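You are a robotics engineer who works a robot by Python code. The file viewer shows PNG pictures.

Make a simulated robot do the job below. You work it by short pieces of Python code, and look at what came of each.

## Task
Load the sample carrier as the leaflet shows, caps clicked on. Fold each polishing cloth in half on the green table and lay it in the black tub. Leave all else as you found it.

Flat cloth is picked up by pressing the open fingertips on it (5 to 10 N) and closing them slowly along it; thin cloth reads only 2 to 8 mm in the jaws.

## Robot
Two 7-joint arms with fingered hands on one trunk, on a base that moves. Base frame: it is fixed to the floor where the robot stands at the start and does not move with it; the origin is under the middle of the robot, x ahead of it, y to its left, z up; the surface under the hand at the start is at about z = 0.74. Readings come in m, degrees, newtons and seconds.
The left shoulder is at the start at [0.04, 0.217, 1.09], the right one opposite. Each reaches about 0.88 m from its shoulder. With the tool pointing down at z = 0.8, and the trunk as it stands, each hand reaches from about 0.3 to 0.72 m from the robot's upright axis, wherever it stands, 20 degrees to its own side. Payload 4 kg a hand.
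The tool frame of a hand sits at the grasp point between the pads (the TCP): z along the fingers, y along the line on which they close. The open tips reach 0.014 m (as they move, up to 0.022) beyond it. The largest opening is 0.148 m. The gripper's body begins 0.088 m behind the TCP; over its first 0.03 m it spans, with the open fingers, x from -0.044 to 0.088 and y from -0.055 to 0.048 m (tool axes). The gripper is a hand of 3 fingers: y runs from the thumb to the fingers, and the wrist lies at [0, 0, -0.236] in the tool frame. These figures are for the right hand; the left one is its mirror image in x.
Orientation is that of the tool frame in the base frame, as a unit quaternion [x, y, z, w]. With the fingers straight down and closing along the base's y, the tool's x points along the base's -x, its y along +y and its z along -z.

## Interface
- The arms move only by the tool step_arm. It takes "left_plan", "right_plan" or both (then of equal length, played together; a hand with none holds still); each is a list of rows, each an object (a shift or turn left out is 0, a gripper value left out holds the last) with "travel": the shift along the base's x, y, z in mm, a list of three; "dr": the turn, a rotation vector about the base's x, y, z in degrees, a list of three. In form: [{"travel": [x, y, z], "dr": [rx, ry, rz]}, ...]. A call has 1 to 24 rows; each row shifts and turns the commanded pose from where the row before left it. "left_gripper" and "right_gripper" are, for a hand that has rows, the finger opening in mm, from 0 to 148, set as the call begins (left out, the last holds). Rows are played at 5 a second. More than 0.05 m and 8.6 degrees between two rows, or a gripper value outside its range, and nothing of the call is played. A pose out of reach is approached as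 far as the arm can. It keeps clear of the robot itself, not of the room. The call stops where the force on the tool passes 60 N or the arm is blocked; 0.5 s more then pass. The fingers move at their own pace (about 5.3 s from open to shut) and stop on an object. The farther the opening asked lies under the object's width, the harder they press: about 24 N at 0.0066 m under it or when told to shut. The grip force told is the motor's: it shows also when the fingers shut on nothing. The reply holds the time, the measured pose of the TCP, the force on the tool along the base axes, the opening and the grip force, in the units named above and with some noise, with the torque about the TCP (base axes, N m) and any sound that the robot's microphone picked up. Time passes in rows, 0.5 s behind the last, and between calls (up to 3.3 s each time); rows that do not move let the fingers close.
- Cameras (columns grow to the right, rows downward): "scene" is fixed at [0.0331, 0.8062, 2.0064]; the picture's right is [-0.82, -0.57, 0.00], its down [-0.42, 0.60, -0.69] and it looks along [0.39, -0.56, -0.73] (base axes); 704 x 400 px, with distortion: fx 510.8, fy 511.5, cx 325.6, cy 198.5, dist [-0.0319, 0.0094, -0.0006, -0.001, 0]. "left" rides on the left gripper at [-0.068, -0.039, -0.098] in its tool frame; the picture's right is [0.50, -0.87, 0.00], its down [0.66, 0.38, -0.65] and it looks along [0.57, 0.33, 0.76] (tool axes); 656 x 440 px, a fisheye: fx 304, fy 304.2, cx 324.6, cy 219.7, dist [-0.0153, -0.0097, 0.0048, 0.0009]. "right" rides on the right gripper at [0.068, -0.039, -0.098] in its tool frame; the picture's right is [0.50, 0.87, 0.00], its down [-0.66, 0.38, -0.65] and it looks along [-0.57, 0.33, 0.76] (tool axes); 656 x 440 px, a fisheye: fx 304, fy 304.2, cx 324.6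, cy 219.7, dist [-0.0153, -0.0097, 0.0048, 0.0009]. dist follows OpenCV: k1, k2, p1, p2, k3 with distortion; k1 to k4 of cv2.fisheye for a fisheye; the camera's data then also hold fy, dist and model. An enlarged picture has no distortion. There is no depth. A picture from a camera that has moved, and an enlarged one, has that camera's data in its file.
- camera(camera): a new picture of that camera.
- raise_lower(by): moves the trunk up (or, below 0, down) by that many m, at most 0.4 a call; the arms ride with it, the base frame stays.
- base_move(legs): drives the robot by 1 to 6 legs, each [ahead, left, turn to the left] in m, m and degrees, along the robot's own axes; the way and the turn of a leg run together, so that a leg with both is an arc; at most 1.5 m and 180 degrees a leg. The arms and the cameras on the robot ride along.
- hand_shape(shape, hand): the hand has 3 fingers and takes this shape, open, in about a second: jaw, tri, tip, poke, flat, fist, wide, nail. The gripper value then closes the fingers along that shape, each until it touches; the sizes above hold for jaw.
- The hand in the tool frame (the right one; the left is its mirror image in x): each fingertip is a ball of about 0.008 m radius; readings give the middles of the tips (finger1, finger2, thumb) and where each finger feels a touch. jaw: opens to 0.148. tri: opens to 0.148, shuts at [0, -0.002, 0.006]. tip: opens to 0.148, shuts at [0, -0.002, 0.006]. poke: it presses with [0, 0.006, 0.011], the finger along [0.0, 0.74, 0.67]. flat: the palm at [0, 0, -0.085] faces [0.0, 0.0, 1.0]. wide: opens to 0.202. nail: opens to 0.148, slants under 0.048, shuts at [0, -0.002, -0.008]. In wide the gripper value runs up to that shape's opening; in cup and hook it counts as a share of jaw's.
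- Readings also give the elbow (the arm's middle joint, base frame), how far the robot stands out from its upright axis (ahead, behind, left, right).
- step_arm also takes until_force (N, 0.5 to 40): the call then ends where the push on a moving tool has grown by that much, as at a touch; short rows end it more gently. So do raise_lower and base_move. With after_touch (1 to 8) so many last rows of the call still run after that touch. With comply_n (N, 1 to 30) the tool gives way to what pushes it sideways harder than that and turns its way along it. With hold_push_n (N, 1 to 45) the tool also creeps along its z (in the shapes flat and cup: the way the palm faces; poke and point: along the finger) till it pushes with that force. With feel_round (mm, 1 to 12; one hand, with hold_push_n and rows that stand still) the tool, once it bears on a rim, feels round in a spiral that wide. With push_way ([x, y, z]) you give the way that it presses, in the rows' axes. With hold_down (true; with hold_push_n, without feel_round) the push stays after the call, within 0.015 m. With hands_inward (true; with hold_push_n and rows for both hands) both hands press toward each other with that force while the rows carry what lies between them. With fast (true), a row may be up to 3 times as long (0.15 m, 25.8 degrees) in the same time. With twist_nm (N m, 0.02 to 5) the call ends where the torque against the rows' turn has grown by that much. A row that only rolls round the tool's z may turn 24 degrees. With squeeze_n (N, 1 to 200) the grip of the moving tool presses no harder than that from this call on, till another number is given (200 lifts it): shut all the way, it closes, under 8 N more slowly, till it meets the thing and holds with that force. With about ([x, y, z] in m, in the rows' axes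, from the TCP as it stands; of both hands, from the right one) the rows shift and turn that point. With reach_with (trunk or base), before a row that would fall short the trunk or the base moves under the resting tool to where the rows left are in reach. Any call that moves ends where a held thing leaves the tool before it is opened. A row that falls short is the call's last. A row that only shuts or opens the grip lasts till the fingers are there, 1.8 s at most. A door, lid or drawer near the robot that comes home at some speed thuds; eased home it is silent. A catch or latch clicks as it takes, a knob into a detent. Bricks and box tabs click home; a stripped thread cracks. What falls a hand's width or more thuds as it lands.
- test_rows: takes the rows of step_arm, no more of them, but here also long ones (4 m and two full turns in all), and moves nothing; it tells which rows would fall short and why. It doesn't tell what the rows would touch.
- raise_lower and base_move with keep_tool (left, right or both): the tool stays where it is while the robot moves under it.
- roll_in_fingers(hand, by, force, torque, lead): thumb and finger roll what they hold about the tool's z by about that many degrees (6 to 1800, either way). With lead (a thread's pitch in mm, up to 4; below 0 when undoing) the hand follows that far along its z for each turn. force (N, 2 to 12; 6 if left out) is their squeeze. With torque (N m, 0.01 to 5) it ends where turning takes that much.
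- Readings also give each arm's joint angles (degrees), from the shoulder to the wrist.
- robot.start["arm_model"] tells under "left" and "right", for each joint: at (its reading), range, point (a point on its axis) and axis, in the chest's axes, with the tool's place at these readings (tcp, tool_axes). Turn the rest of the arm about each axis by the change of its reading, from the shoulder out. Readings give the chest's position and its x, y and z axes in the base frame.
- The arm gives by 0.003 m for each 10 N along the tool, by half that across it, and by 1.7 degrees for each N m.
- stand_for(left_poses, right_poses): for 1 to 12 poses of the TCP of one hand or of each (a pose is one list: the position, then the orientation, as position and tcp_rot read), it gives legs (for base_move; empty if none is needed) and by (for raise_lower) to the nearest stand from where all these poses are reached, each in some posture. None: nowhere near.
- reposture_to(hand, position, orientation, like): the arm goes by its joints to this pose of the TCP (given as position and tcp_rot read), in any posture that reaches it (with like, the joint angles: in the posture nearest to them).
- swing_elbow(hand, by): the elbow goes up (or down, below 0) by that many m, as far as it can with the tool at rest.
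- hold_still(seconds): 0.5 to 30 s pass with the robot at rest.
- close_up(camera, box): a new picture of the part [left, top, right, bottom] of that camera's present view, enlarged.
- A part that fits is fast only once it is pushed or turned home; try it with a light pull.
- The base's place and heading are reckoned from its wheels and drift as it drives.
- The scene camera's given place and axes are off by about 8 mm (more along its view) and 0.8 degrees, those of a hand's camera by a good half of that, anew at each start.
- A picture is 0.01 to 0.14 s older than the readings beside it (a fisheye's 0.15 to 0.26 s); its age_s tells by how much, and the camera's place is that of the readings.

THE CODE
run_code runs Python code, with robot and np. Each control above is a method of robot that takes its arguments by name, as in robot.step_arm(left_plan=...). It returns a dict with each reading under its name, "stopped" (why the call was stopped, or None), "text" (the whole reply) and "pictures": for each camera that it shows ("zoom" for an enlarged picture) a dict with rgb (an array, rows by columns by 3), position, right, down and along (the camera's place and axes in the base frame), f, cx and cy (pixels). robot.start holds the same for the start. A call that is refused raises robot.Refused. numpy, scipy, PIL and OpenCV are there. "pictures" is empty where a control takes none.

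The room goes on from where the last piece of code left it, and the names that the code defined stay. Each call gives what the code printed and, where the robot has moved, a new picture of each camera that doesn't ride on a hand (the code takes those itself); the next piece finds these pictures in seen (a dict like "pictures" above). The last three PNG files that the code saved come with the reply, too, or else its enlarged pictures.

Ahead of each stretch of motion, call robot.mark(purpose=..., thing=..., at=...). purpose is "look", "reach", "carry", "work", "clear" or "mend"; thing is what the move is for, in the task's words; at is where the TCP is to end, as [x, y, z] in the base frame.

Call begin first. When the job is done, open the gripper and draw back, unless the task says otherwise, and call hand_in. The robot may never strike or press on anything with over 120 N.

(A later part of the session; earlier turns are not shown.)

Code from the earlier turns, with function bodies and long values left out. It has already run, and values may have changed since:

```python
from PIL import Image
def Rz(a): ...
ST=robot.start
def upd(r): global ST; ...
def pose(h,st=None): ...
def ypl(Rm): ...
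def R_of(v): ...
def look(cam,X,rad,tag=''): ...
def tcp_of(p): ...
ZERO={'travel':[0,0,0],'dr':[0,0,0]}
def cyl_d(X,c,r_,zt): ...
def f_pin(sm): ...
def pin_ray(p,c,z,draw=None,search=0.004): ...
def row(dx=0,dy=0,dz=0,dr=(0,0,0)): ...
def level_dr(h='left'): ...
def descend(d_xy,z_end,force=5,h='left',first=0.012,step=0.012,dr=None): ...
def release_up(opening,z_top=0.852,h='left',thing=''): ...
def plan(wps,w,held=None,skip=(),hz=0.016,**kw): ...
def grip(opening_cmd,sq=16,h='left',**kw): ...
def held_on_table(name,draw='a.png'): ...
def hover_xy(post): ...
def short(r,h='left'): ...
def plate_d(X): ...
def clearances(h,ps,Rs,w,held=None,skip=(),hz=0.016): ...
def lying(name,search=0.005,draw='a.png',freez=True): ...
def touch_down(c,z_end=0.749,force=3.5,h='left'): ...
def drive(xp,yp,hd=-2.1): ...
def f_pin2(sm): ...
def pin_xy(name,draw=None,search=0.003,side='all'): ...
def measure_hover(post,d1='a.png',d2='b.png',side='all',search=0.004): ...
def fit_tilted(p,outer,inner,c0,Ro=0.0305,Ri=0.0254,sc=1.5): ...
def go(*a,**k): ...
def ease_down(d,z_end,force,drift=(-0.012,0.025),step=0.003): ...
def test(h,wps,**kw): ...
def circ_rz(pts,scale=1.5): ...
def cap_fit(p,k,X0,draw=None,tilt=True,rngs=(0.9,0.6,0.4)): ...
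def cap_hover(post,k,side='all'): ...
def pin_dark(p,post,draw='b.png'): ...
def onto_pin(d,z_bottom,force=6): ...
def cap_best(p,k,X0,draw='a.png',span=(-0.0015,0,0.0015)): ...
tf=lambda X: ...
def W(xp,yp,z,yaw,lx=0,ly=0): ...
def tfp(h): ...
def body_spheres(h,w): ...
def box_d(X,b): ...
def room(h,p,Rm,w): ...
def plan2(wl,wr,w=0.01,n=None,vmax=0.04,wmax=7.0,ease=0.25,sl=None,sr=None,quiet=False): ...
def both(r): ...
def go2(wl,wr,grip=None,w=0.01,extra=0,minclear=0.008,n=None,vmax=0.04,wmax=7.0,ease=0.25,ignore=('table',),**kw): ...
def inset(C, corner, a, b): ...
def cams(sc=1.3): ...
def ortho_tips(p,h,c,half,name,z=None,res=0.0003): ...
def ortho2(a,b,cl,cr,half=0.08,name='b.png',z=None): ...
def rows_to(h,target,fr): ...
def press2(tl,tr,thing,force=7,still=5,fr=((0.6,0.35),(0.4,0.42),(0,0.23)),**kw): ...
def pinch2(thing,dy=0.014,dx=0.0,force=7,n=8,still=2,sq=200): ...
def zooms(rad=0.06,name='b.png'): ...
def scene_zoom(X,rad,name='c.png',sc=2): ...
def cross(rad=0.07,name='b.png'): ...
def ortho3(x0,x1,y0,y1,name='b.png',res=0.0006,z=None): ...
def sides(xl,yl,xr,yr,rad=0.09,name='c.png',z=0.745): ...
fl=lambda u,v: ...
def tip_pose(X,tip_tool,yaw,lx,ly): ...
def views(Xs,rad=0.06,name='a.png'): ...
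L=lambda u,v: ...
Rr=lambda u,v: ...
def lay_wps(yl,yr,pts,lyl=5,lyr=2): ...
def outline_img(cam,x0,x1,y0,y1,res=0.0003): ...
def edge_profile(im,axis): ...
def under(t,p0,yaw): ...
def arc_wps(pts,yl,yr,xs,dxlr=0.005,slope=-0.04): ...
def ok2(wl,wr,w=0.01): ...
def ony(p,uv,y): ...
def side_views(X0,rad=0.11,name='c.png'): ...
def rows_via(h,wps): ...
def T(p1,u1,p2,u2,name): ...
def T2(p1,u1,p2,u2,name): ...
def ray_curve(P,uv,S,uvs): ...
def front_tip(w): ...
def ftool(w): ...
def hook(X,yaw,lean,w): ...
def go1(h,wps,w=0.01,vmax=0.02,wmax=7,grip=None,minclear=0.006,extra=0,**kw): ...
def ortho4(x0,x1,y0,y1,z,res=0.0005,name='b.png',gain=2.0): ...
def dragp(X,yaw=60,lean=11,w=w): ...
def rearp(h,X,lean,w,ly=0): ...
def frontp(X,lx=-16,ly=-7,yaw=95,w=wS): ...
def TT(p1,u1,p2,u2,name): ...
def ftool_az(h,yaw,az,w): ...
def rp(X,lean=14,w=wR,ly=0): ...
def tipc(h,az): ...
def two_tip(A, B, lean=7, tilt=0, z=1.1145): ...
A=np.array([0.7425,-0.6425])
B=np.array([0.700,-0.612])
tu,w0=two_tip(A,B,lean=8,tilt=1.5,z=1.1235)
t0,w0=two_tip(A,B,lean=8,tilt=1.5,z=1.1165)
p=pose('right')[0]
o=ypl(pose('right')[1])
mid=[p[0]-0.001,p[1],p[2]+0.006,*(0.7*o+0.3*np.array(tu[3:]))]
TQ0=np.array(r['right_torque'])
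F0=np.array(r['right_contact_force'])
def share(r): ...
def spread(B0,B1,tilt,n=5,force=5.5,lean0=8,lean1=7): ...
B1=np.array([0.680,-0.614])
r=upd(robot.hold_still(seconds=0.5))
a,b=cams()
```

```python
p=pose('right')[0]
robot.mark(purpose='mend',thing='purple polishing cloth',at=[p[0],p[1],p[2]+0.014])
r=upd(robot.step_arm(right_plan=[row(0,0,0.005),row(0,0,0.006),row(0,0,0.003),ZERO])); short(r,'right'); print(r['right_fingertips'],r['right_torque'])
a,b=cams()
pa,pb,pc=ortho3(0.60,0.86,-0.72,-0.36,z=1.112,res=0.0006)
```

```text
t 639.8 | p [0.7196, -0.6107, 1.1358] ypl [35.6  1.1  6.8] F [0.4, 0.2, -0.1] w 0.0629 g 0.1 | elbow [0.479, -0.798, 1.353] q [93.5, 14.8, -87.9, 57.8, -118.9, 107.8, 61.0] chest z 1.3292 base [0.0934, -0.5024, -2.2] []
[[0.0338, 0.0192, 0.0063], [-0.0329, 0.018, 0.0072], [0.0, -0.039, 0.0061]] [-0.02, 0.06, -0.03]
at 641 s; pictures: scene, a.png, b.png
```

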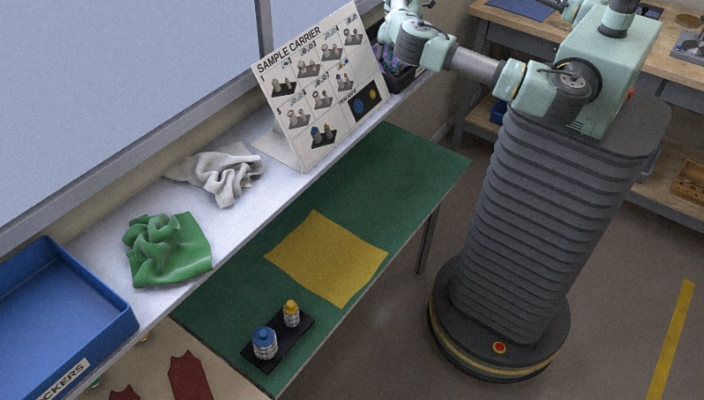

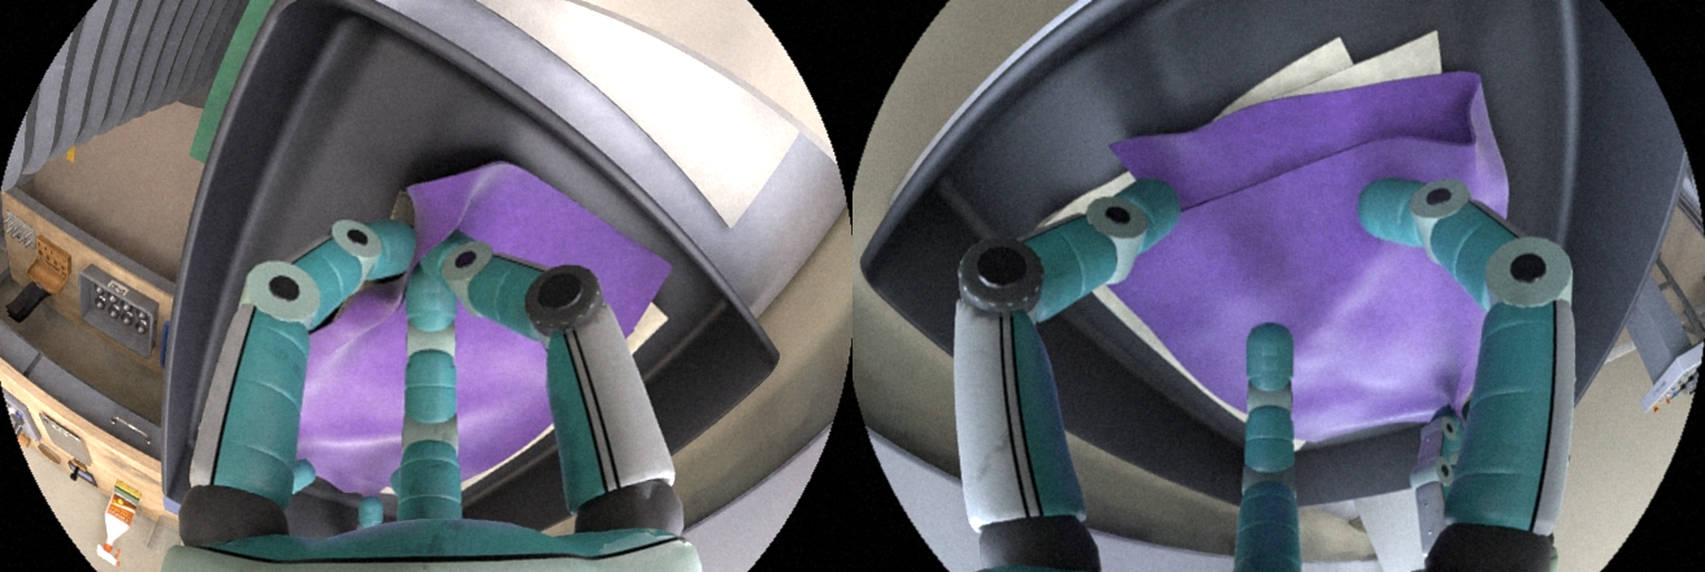

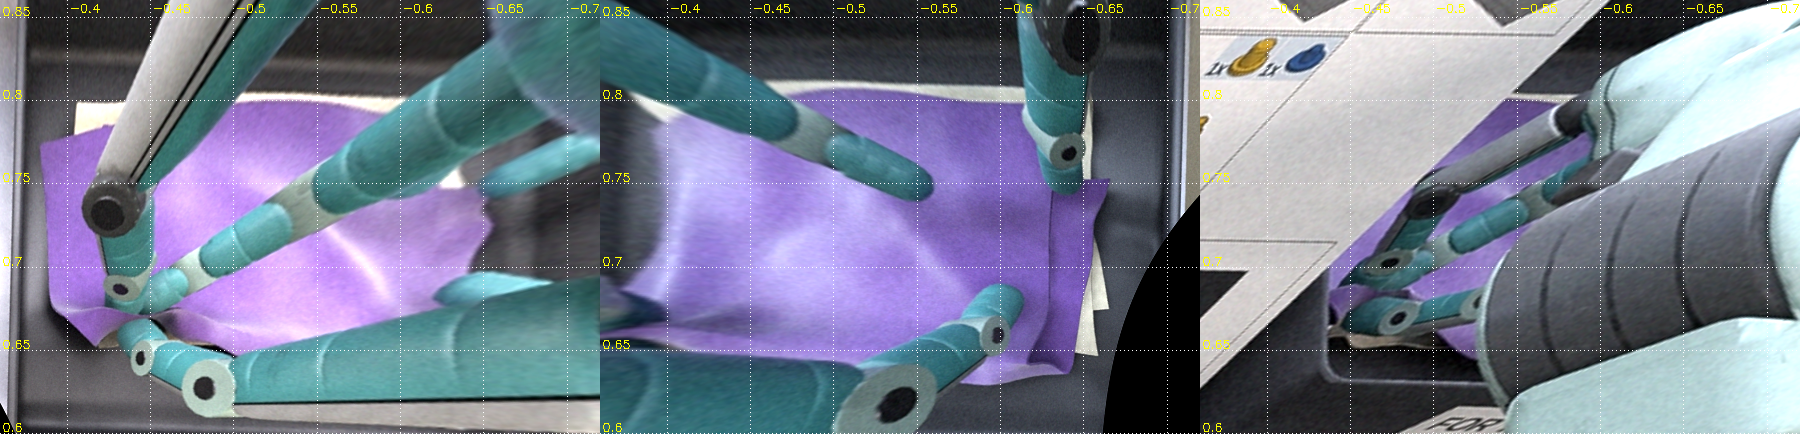

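```python
def pivot_pose(A,az,w,lean,dz,zA):
    # A: outer front tip; the thumb (B) stands at azimuth az from it, dz higher; the rear finger is lifted by the lean
    yaw=az-60; tA=ftool_az('right',yaw,yaw-90,w); tB=ftool_az('right',yaw,yaw+30,w); d=np.linalg.norm(tA-tB)
    tl=np.degrees(np.arcsin(dz/d)); c=np.radians(az+90); u=np.radians(az)
    lx=lean*np.cos(c)+tl*np.cos(u); ly=lean*np.sin(c)+tl*np.sin(u)
    for _ in range(4):
        Rm=R_of([yaw,lx,ly]); e=np.degrees(((Rm@(tB-tA))[2]-dz)/d); lx-=e*np.cos(u); ly-=e*np.sin(u)
    return tip_pose([A[0],A[1],zA],tA,yaw,lx,ly)
wP=0.063; A=np.array([0.733,-0.6425])
for az in (86,100,118):
    t=pivot_pose(A,az,wP,14,0.0014,1.1157); Rm=R_of(t[3:])
    print(np.round(t,4),[(np.array(t[:3])+Rm@ftool_az('right',t[3],t[3]+k,wP)).round(4) for k in (-90,30,150)],{k:round(v,3) for k,v in room('right',np.array(t[:3]),Rm,wP)[0].items() if v<0.03})
stay=[[*pose('left')[0],*ypl(pose('left')[1])]]
print(ok2(stay,[pivot_pose(A,86,wP,14,0.0014,1.126),pivot_pose(A,86,wP,14,0.0014,1.116),pivot_pose(A,102,wP,14,0.0014,1.116),pivot_pose(A,118,wP,14,0.0014,1.116)],w=wP))
```

```text
[  0.7174  -0.6064   1.1271  26.     -13.8853   2.1286] [array([ 0.733 , -0.6425,  1.1157]), array([ 0.7381, -0.5725,  1.1171]), array([ 0.6767, -0.6036,  1.1311])] {'shelf': np.float64(0.002), 'tub': np.float64(0.02)}
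[  0.7091  -0.6113   1.1271  40.     -13.9878  -1.2938] [array([ 0.733 , -0.6425,  1.1157]), array([ 0.721 , -0.5734,  1.1171]), array([ 0.669 , -0.6183,  1.1311])] {'shelf': np.float64(0.002), 'tub': np.float64(0.026)}
[  0.7006  -0.6202   1.1271  58.     -12.9034  -5.5529] [array([ 0.733 , -0.6425,  1.1157]), array([ 0.7002, -0.5805,  1.1171]), array([ 0.6646, -0.6393,  1.1311])] {'shelf': np.float64(0.002)}
(False, 'right hand would fall short: row 4 (row 4: the arm is stretched; short by 0.001 m and 3.0 degrees; another posture of the arm reaches the last pose; with reach_with the robot looks for a place from which the rows are in reach)\nleft fingertips at the last pose, as now bent (base frame): [[0.657, -0.431, 1.132], [0.673, -0.435, 1.132], [0.671, -0.425, 1.133]]\nright fingertips at the last pose, as now bent (base frame): [[0.666, -0.639, 1.131], [0.7, -0.583, 1.118], [0.732, -0.642, 1.116]]', {'l:shelf': (0.015, 11.0), 'l:tub': (0.006, 11.0), 'l:leaflet': (0.038, 0.0), 'r:shelf': (0.002, 5.0), 'r:wall': (0.037, 4.0), 'r:tub': (0.021, 5.0)})
at 641 s; pictures: scene
```

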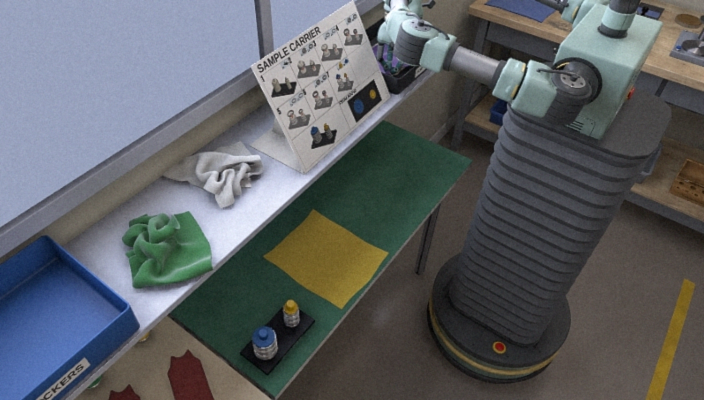

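```python
for ln in (11,10,9,8):
    ok=ok2(stay,[pivot_pose(A,86,wP,ln,0.0014,1.126),pivot_pose(A,86,wP,ln,0.0014,1.116),pivot_pose(A,102,wP,ln+2,0.0014,1.116),pivot_pose(A,118,wP,ln+3,0.0014,1.116)],w=wP); print(ln,ok[0],ok[1][:150],ok[2])
    if ok[0]: break
ln-=1
robot.mark(purpose='mend',thing='purple polishing cloth',at=pivot_pose(A,86,wP,ln,0.0014,1.116)[:3])
r=go1('right',[pivot_pose(A,86,wP,ln,0.0014,1.126)],w=wP,vmax=0.01,wmax=4,minclear=0.001,extra=2)
TQ0=np.array(r['right_torque']); F0=np.array(r['right_contact_force']); print(TQ0,F0)
def share2(r):
    p=pose('right')[0]; yaw=ypl(pose('right')[1])[0]; a_=tipc('right',yaw-90); b_=tipc('right',yaw+30)
    F=np.array(r['right_contact_force'])-F0; tq=np.array(r['right_torque'])-TQ0
    c=p[:2]+np.array([-tq[1],tq[0]])/max(F[2],0.5); s=(c-b_[:2])@(a_-b_)[:2]/np.sum((a_-b_)[:2]**2)
    print('A',a_.round(4),'B',b_.round(4),'F',F.round(1),'tq',tq.round(2),'share on A %.2f'%s)
r=upd(robot.step_arm(right_plan=rows_to('right',pivot_pose(A,86,wP,ln,0.0014,1.1165),((0.6,0.6),(0.4,0.4)))+[ZERO]*4,hold_push_n=5)); short(r,'right'); share2(r)
a,b=cams()
ortho2(a,b,[0.72,-0.44],[0.72,-0.61],z=1.110)
```

```text
11 True every row is in reach
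left fingertips at the last pose, as now bent (base frame): [[0.657, -0.431, 1.132], [0.673, -0.435, 1.132], [0.671, -0.425, 1.1 {'l:shelf': (0.015, 10.0), 'l:tub': (0.006, 10.0), 'l:leaflet': (0.038, 0.0), 'r:shelf': (0.002, 4.0), 'r:tub': (0.021, 4.0)}
6 rows {'l:shelf': (0.015, 6.0), 'l:tub': (0.006, 6.0), 'l:leaflet': (0.038, 0.0), 'r:shelf': (0.012, 5.0), 'r:tub': (0.022, 0.0)}
t 642.5 | p [0.7195, -0.6058, 1.1366] ypl [26.1 -9.6  1.8] F [0.7, -0.1, 0.8] w 0.0611 g 0.1 | elbow [0.486, -0.701, 1.362] q [95.6, -0.4, -98.1, 26.4, -117.3, 123.0, 46.2] chest z 1.3292 base [0.0934, -0.5024, -2.2] []
[-0.02  0.09 -0.02] [ 0.7 -0.1  0.8]
t 644.4 | p [0.7161, -0.6057, 1.1251] ypl [26.1 -9.8  1.8] F [1.2, -0.1, 4.2] w 0.0629 g 0.2 | elbow [0.487, -0.711, 1.356] q [94.6, 1.1, -97.4, 30.1, -117.2, 121.3, 49.3] chest z 1.3293 base [0.0934, -0.5024, -2.2] []
A [ 0.732  -0.6399  1.1157] B [ 0.7372 -0.5734  1.1164] F [0.5 0.  3.4] tq [-0.03 -0.12  0.03] share on A 0.60
at 645 s; pictures: scene, a.png, b.png
```

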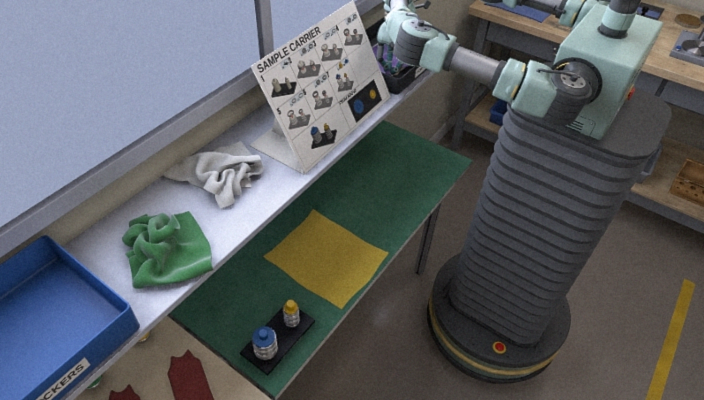

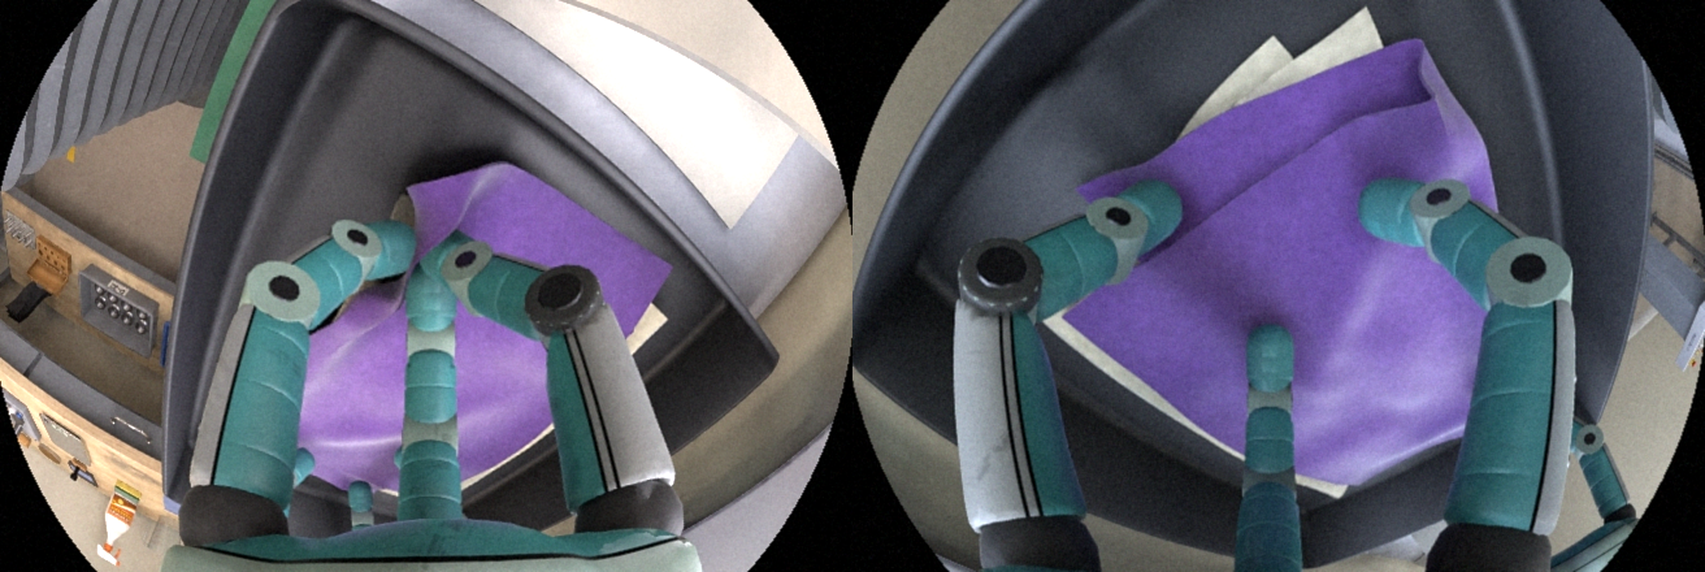

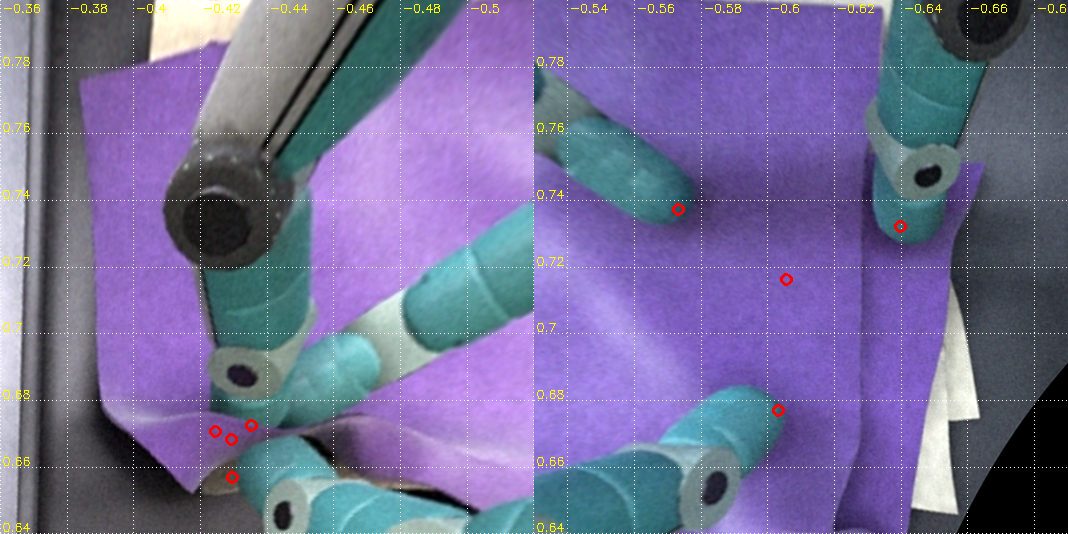

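```python
def pivot_turn(daz,lean1,dz,n=5,force=5):
    p,Rm=pose('right'); o=ypl(Rm); An=p+Rm@ftool_az('right',o[0],o[0]-90,wP); az0=o[0]+60; l0=np.hypot(o[1],o[2])
    wps=[pivot_pose(An,az0+daz*f,wP,l0+(lean1-l0)*f,dz,An[2]) for f in np.linspace(0,1,n+1)[1:]]
    rows=rows_via('right',wps)+[ZERO]; t=robot.test_rows(right_plan=rows)['text']; assert t.startswith('every'),t
    robot.mark(purpose='mend',thing='purple polishing cloth',at=wps[-1][:3])
    r=upd(robot.step_arm(right_plan=rows,hold_push_n=force)); short(r,'right'); share2(r)
pivot_turn(16,12,0.0017)
a,b=cams()
pa,pb,pc=ortho3(0.60,0.86,-0.72,-0.36,z=1.112,res=0.0006)
```

```text
t 650.7 | p [0.7078, -0.6118, 1.1263] ypl [ 41.8 -12.1  -1.2] F [1.1, 0.2, 4.2] w 0.0625 g 0.1 | elbow [0.486, -0.699, 1.358] q [95.3, -0.8, -102.1, 27.0, -116.7, 125.2, 29.6] chest z 1.3293 base [0.0934, -0.5024, -2.2] []
A [ 0.7322 -0.641   1.1152] B [ 0.7178 -0.5744  1.1172] F [0.4 0.3 3.4] tq [-0.13  0.03 -0.05] share on A 1.03
at 654 s; pictures: scene, a.png, b.png
```

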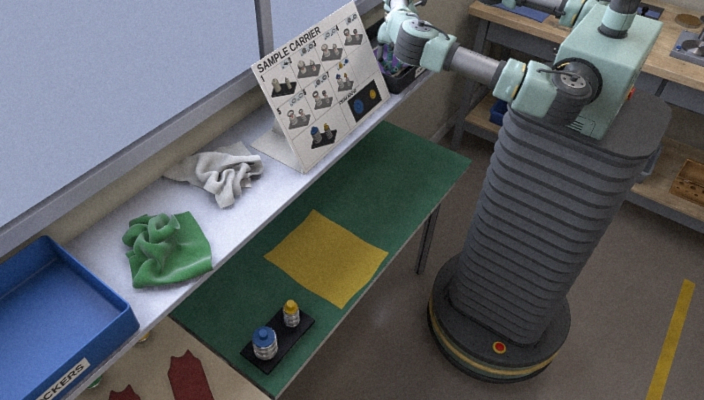

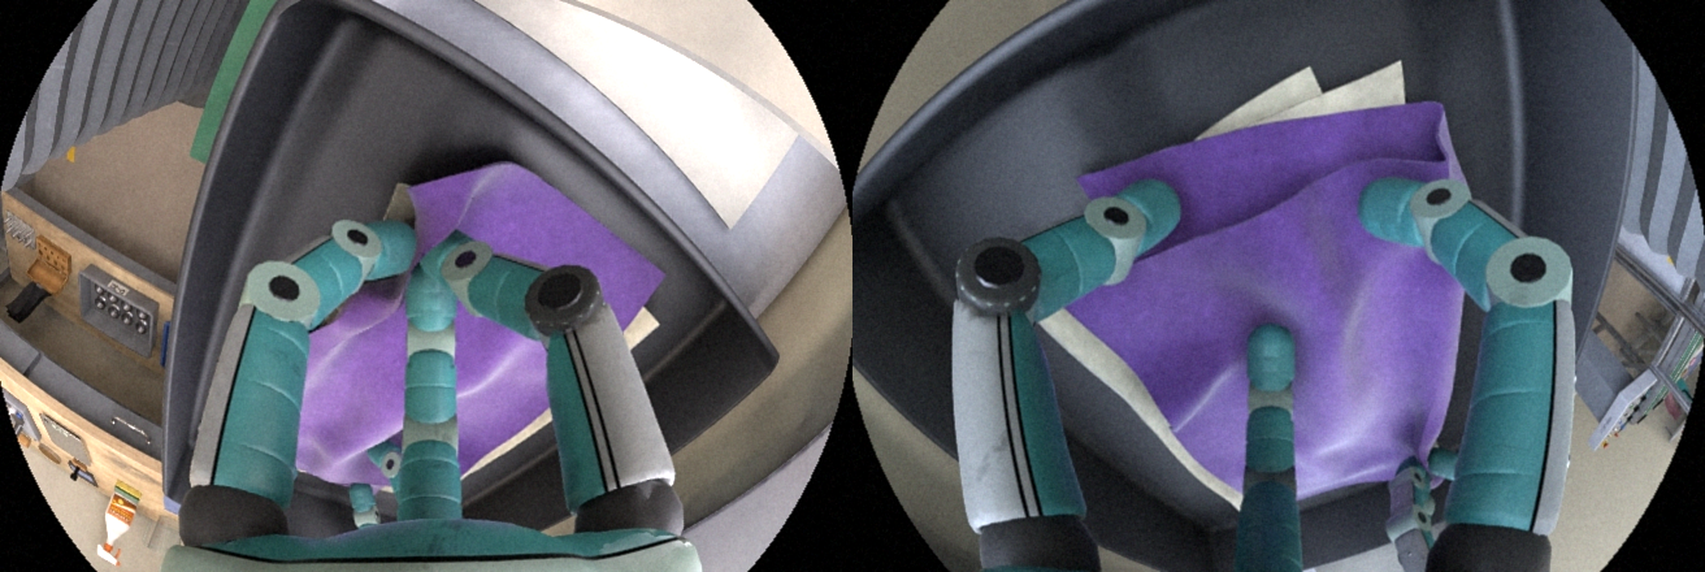

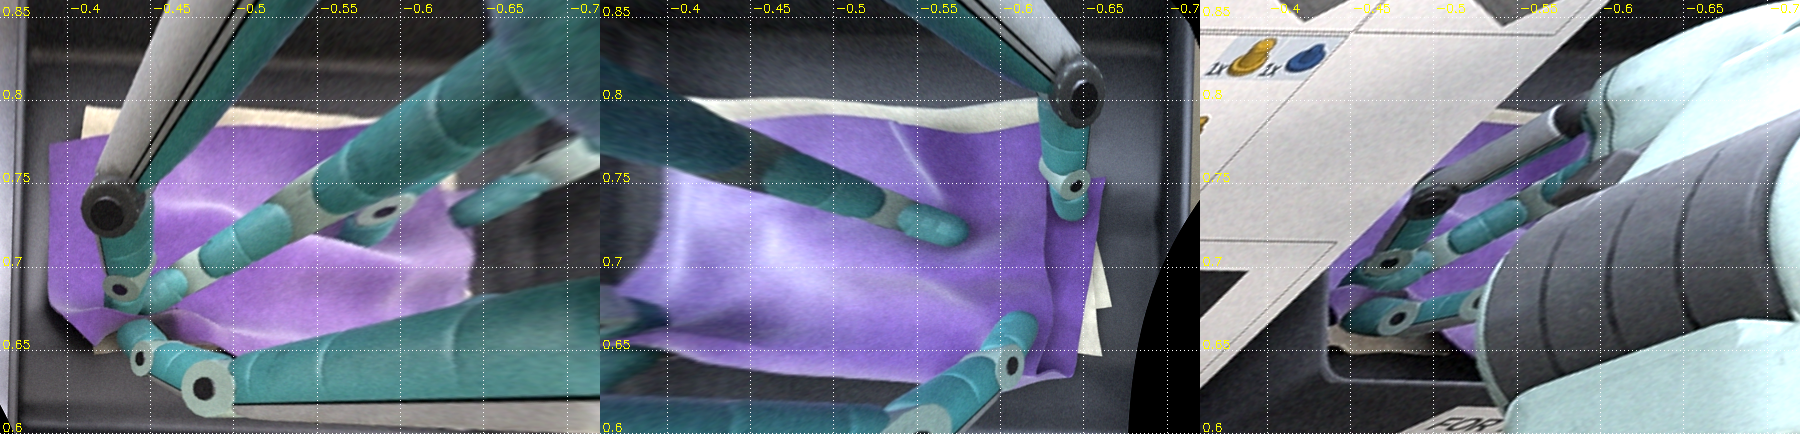

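```python
pivot_turn(18,13,0.0015)
a,b=cams()
pa,pb,pc=ortho3(0.60,0.86,-0.72,-0.36,z=1.112,res=0.0006)
```

```text
t 658.9 | p [0.6983, -0.621, 1.1265] ypl [ 59.6 -11.9  -5.4] F [1.8, 0.9, 4.7] w 0.0629 g 0.0 | elbow [0.486, -0.717, 1.366] q [96.8, 2.1, -104.3, 36.3, -116.8, 124.3, 18.1] chest z 1.3293 base [0.0934, -0.5024, -2.2] []
A [ 0.7303 -0.6414  1.1152] B [ 0.6975 -0.5828  1.1171] F [1.1 1.  3.9] tq [-0.02 -0.05 -0.03] share on A 0.66
at 662 s; pictures: scene, a.png, b.png
```

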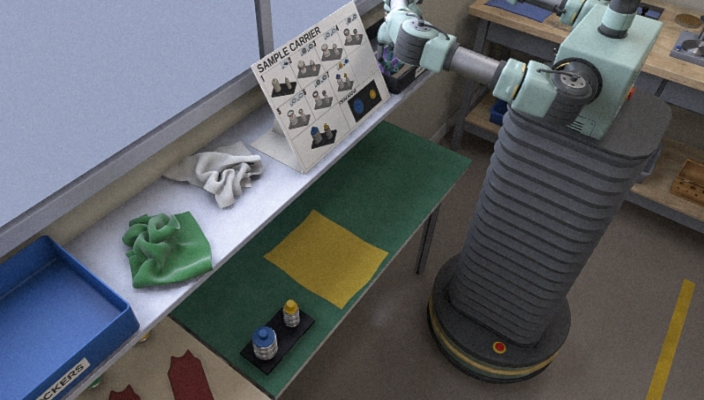

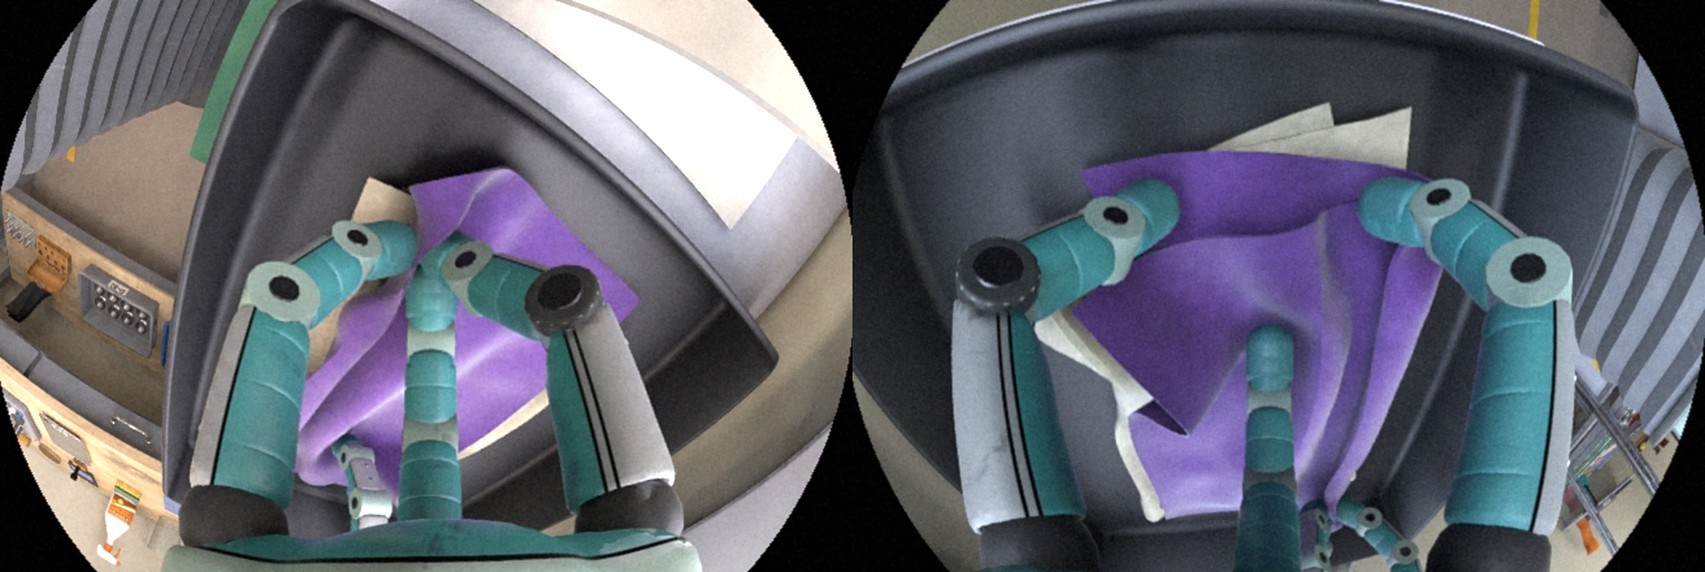

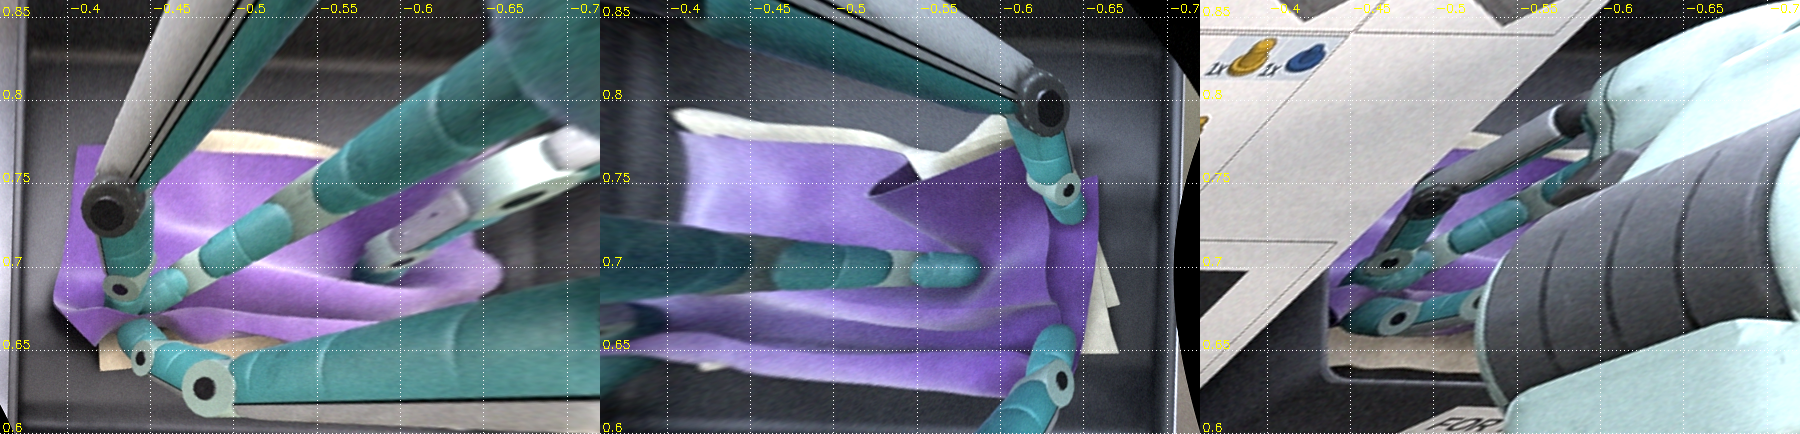

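```python
pivot_turn(-21,12,0.0011,n=6)
a,b=cams()
pa,pb,pc=ortho3(0.60,0.86,-0.72,-0.36,z=1.112,res=0.0006)
```

```text
t 667.4 | p [0.7084, -0.6104, 1.126] ypl [ 39.1 -12.   -1.1] F [-0.3, -0.2, 7.1] w 0.0625 g 0.1 | elbow [0.486, -0.695, 1.357] q [95.3, -1.5, -102.6, 25.7, -116.2, 125.0, 31.9] chest z 1.3293 base [0.0934, -0.5024, -2.2] []
A [ 0.7314 -0.6408  1.1152] B [ 0.7204 -0.5733  1.1166] F [-1.  -0.1  6.3] tq [-0.12 -0.13  0.01] share on A 0.83
at 670 s; pictures: scene, a.png, b.png
```

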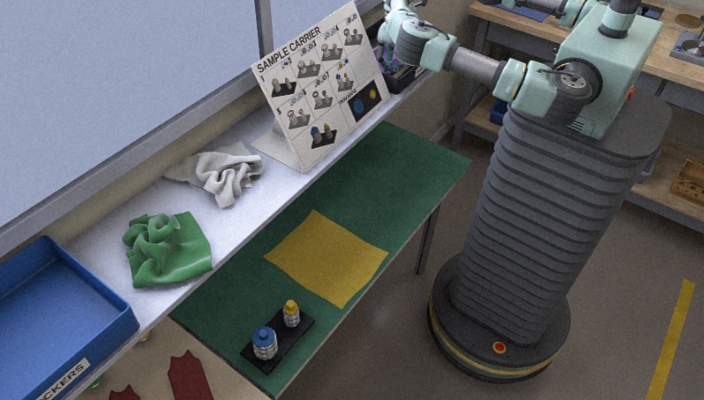

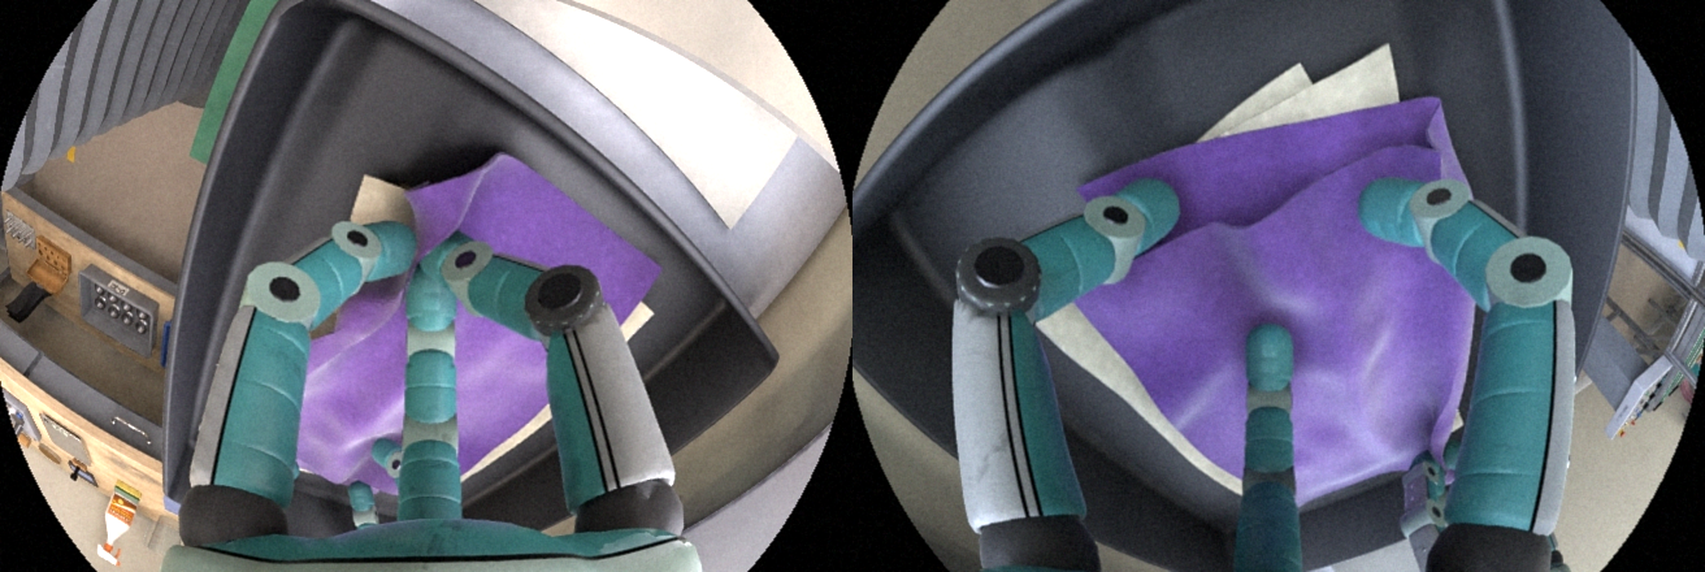

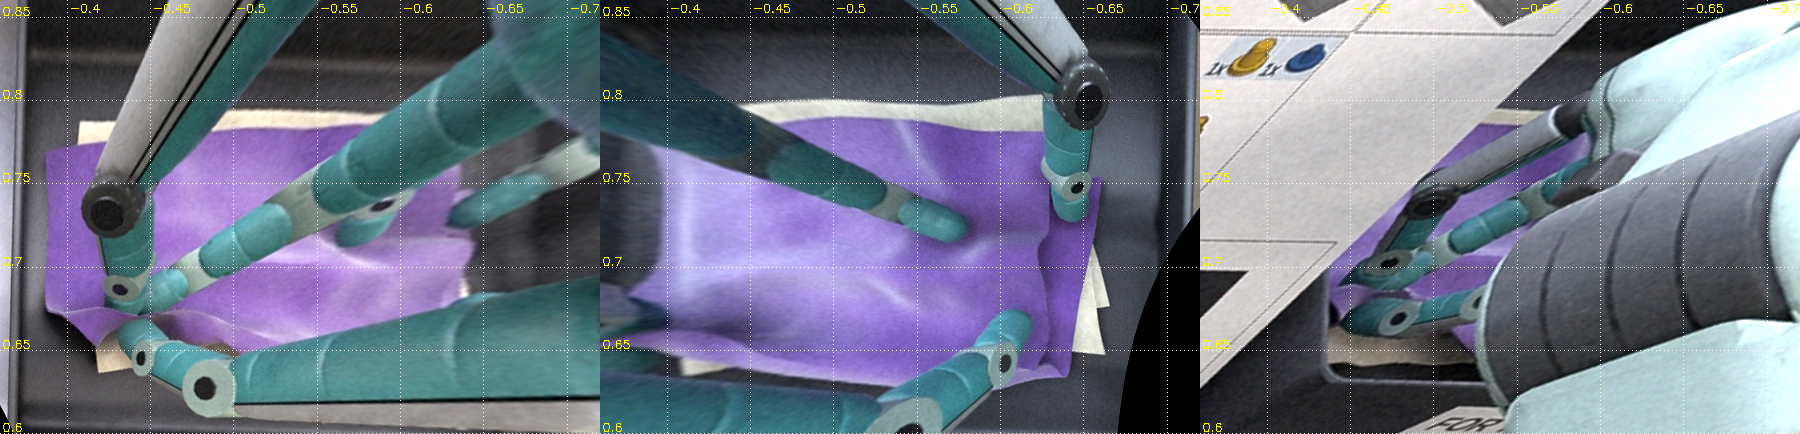

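```python
p=pose('right')[0]
wr=[[p[0],p[1],1.142,39,-11,-1],[p[0]-0.008,p[1]-0.003,1.168,35,-6,0],[0.69,-0.618,1.19,30,-2,0]]
robot.mark(purpose='clear',thing='purple polishing cloth',at=wr[-1][:3])
r=go1('right',wr,w=wP,vmax=0.015,wmax=4,minclear=0.001,extra=1)
a,b=cams()
pa,pb,pc=ortho3(0.60,0.86,-0.72,-0.36,z=1.114,res=0.0006)
zr=look('right',[0.69,-0.62,1.115],0.10); zl=look('left',[0.69,-0.58,1.115],0.10)
Image.fromarray(np.clip(np.concatenate([zl['rgb'],zr['rgb']],1)*1.3,0,255).astype(np.uint8)).save('c.png')
```

```text
7 rows {'l:shelf': (0.015, 0.0), 'l:tub': (0.006, 7.0), 'l:leaflet': (0.038, 7.0), 'r:shelf': (0.002, 0.0), 'r:tub': (0.026, 0.0)}
t 672.7 | p [0.6877, -0.6194, 1.1871] ypl [29.7 -1.9 -0. ] F [0.6, 0.6, -0.2] w 0.0614 g 0.1 | elbow [0.473, -0.796, 1.399] q [101.2, 14.6, -93.2, 62.3, -118.8, 117.9, 66.3] chest z 1.3292 base [0.0934, -0.5024, -2.2] []
at 678 s; pictures: scene, a.png, b.png, c.png
```

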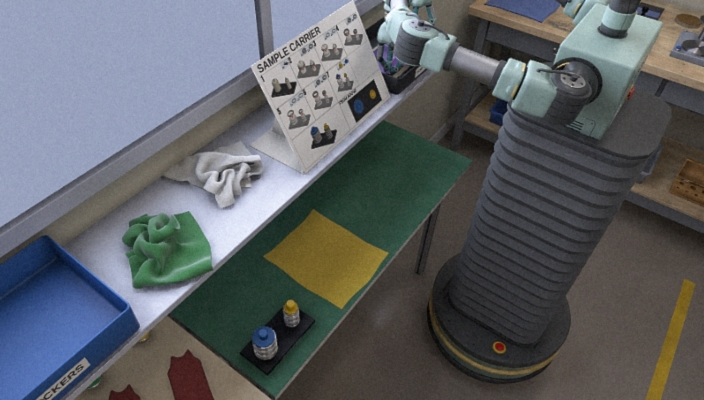

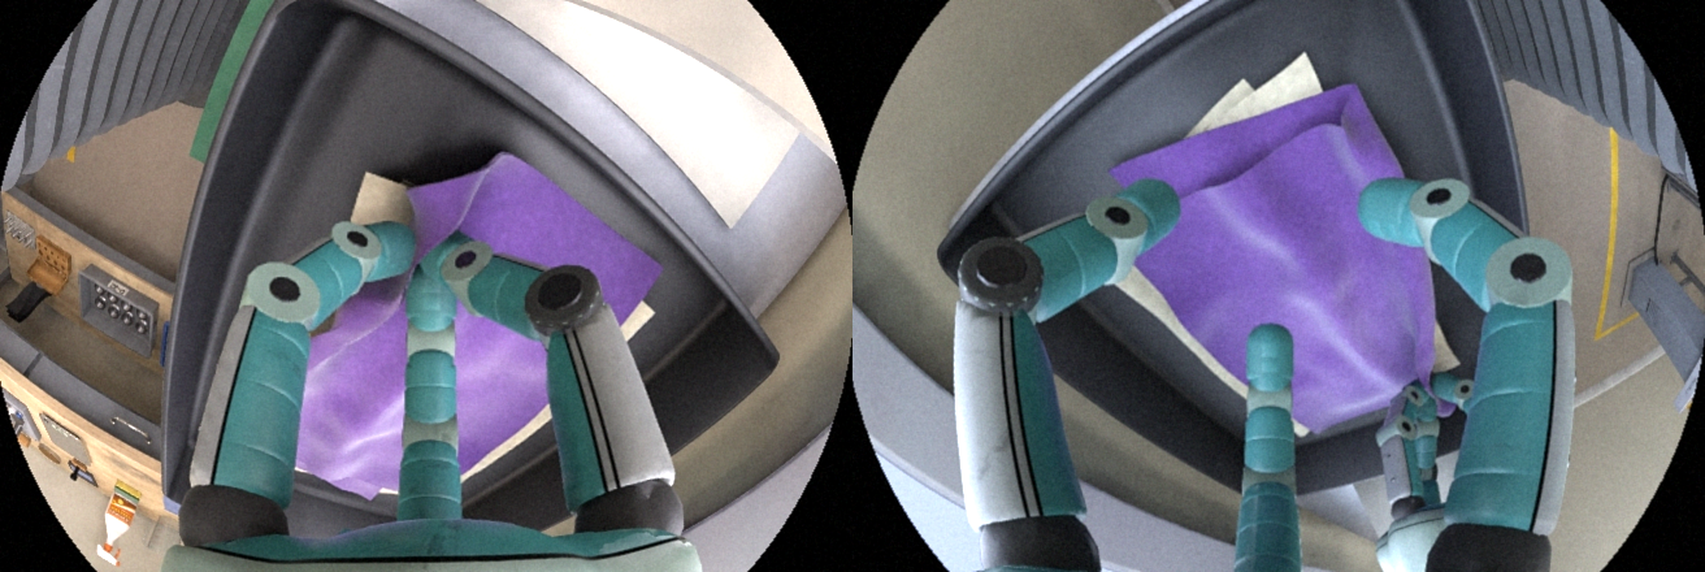

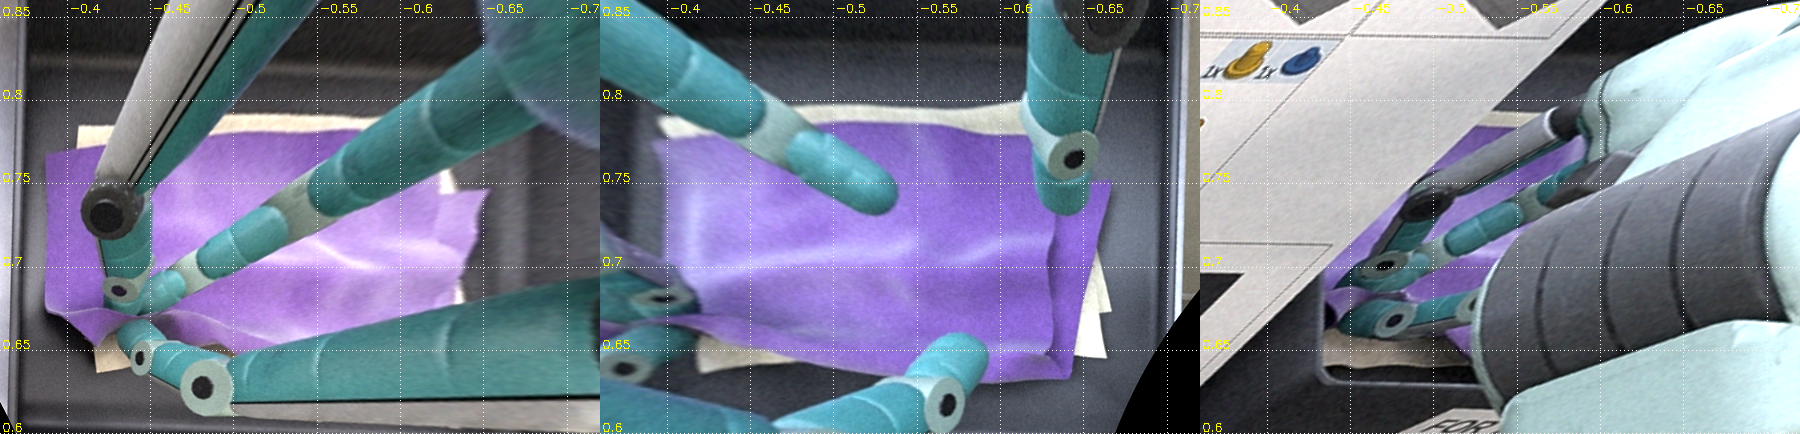

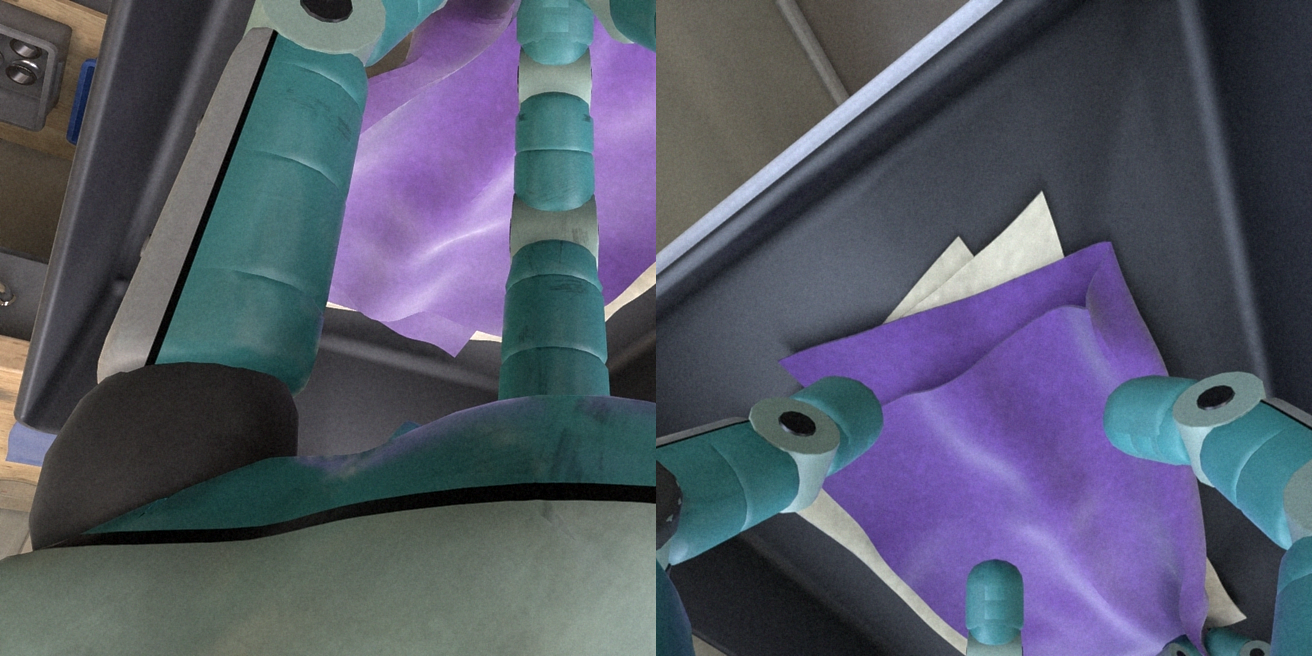

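```python
A=np.array([0.730,-0.6425])
t_up=pivot_pose(A,86,wP,3,0.007,1.128); t_dn=pivot_pose(A,86,wP,3,0.007,1.1165)
print(np.round(t_dn,4))
robot.mark(purpose='mend',thing='purple polishing cloth',at=t_dn[:3])
r=go1('right',[[0.705,-0.612,1.16,28,-3,3],t_up,t_dn],w=wP,vmax=0.015,wmax=4,minclear=0.001,extra=1)
print(tipc('right',-60))
n=6
rl=[ZERO]+[row(0.014/n,-0.004/n,0)]*n+[ZERO]
rr=[row(0,0,-0.0012)]+[row(0.022/n,-0.001/n,0)]*n+[ZERO]
t=robot.test_rows(left_plan=rl,right_plan=rr)['text']; assert t.startswith('every'),t
p=pose('right')[0]; robot.mark(purpose='mend',thing='purple polishing cloth',at=[p[0]+0.022,p[1],p[2]])
r=upd(robot.step_arm(left_plan=rl,right_plan=rr)); both(r); print(tipc('right',-60))
a,b=cams()
pa,pb,pc=ortho3(0.60,0.86,-0.72,-0.36,z=1.114,res=0.0006)
```

```text
[ 0.7126 -0.607   1.127  26.     -2.593   5.925 ]
7 rows {'l:shelf': (0.015, 0.0), 'l:tub': (0.006, 7.0), 'l:leaflet': (0.038, 0.0), 'r:shelf': (0.003, 7.0), 'r:tub': (0.017, 7.0)}
t 680.0 | p [0.7126, -0.6066, 1.1275] ypl [26.2 -2.8  6.4] F [0.8, 0.7, 1.9] w 0.0614 g 0.1 | elbow [0.482, -0.784, 1.352] q [93.4, 12.6, -89.7, 53.6, -117.2, 110.4, 67.3] chest z 1.3292 base [0.0934, -0.5024, -2.2] []
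[ 0.7296 -0.6406  1.1165]
t 682.4 | p [0.6818, -0.4338, 1.139] ypl [150.1  -2.7   5.1] F [-0.6, 1.2, 0.1] w 0.0 g 14.5 | elbow [0.498, -0.248, 1.376] q [97.7, 13.0, -95.8, 65.3, -121.8, 116.9, 74.9] chest z 1.3293 base [0.0934, -0.5024, -2.2] []
t 682.4 | p [0.7354, -0.6076, 1.1266] ypl [26.2 -2.7  6.2] F [-0.7, 0.7, 3.8] w 0.0622 g 0.2 | elbow [0.486, -0.75, 1.353] q [93.7, 7.3, -91.4, 40.3, -116.3, 110.9, 59.0] chest z 1.3293 base [0.0934, -0.5024, -2.2] []
[ 0.7524 -0.6417  1.1157]
at 682 s; pictures: scene, a.png, b.png
```

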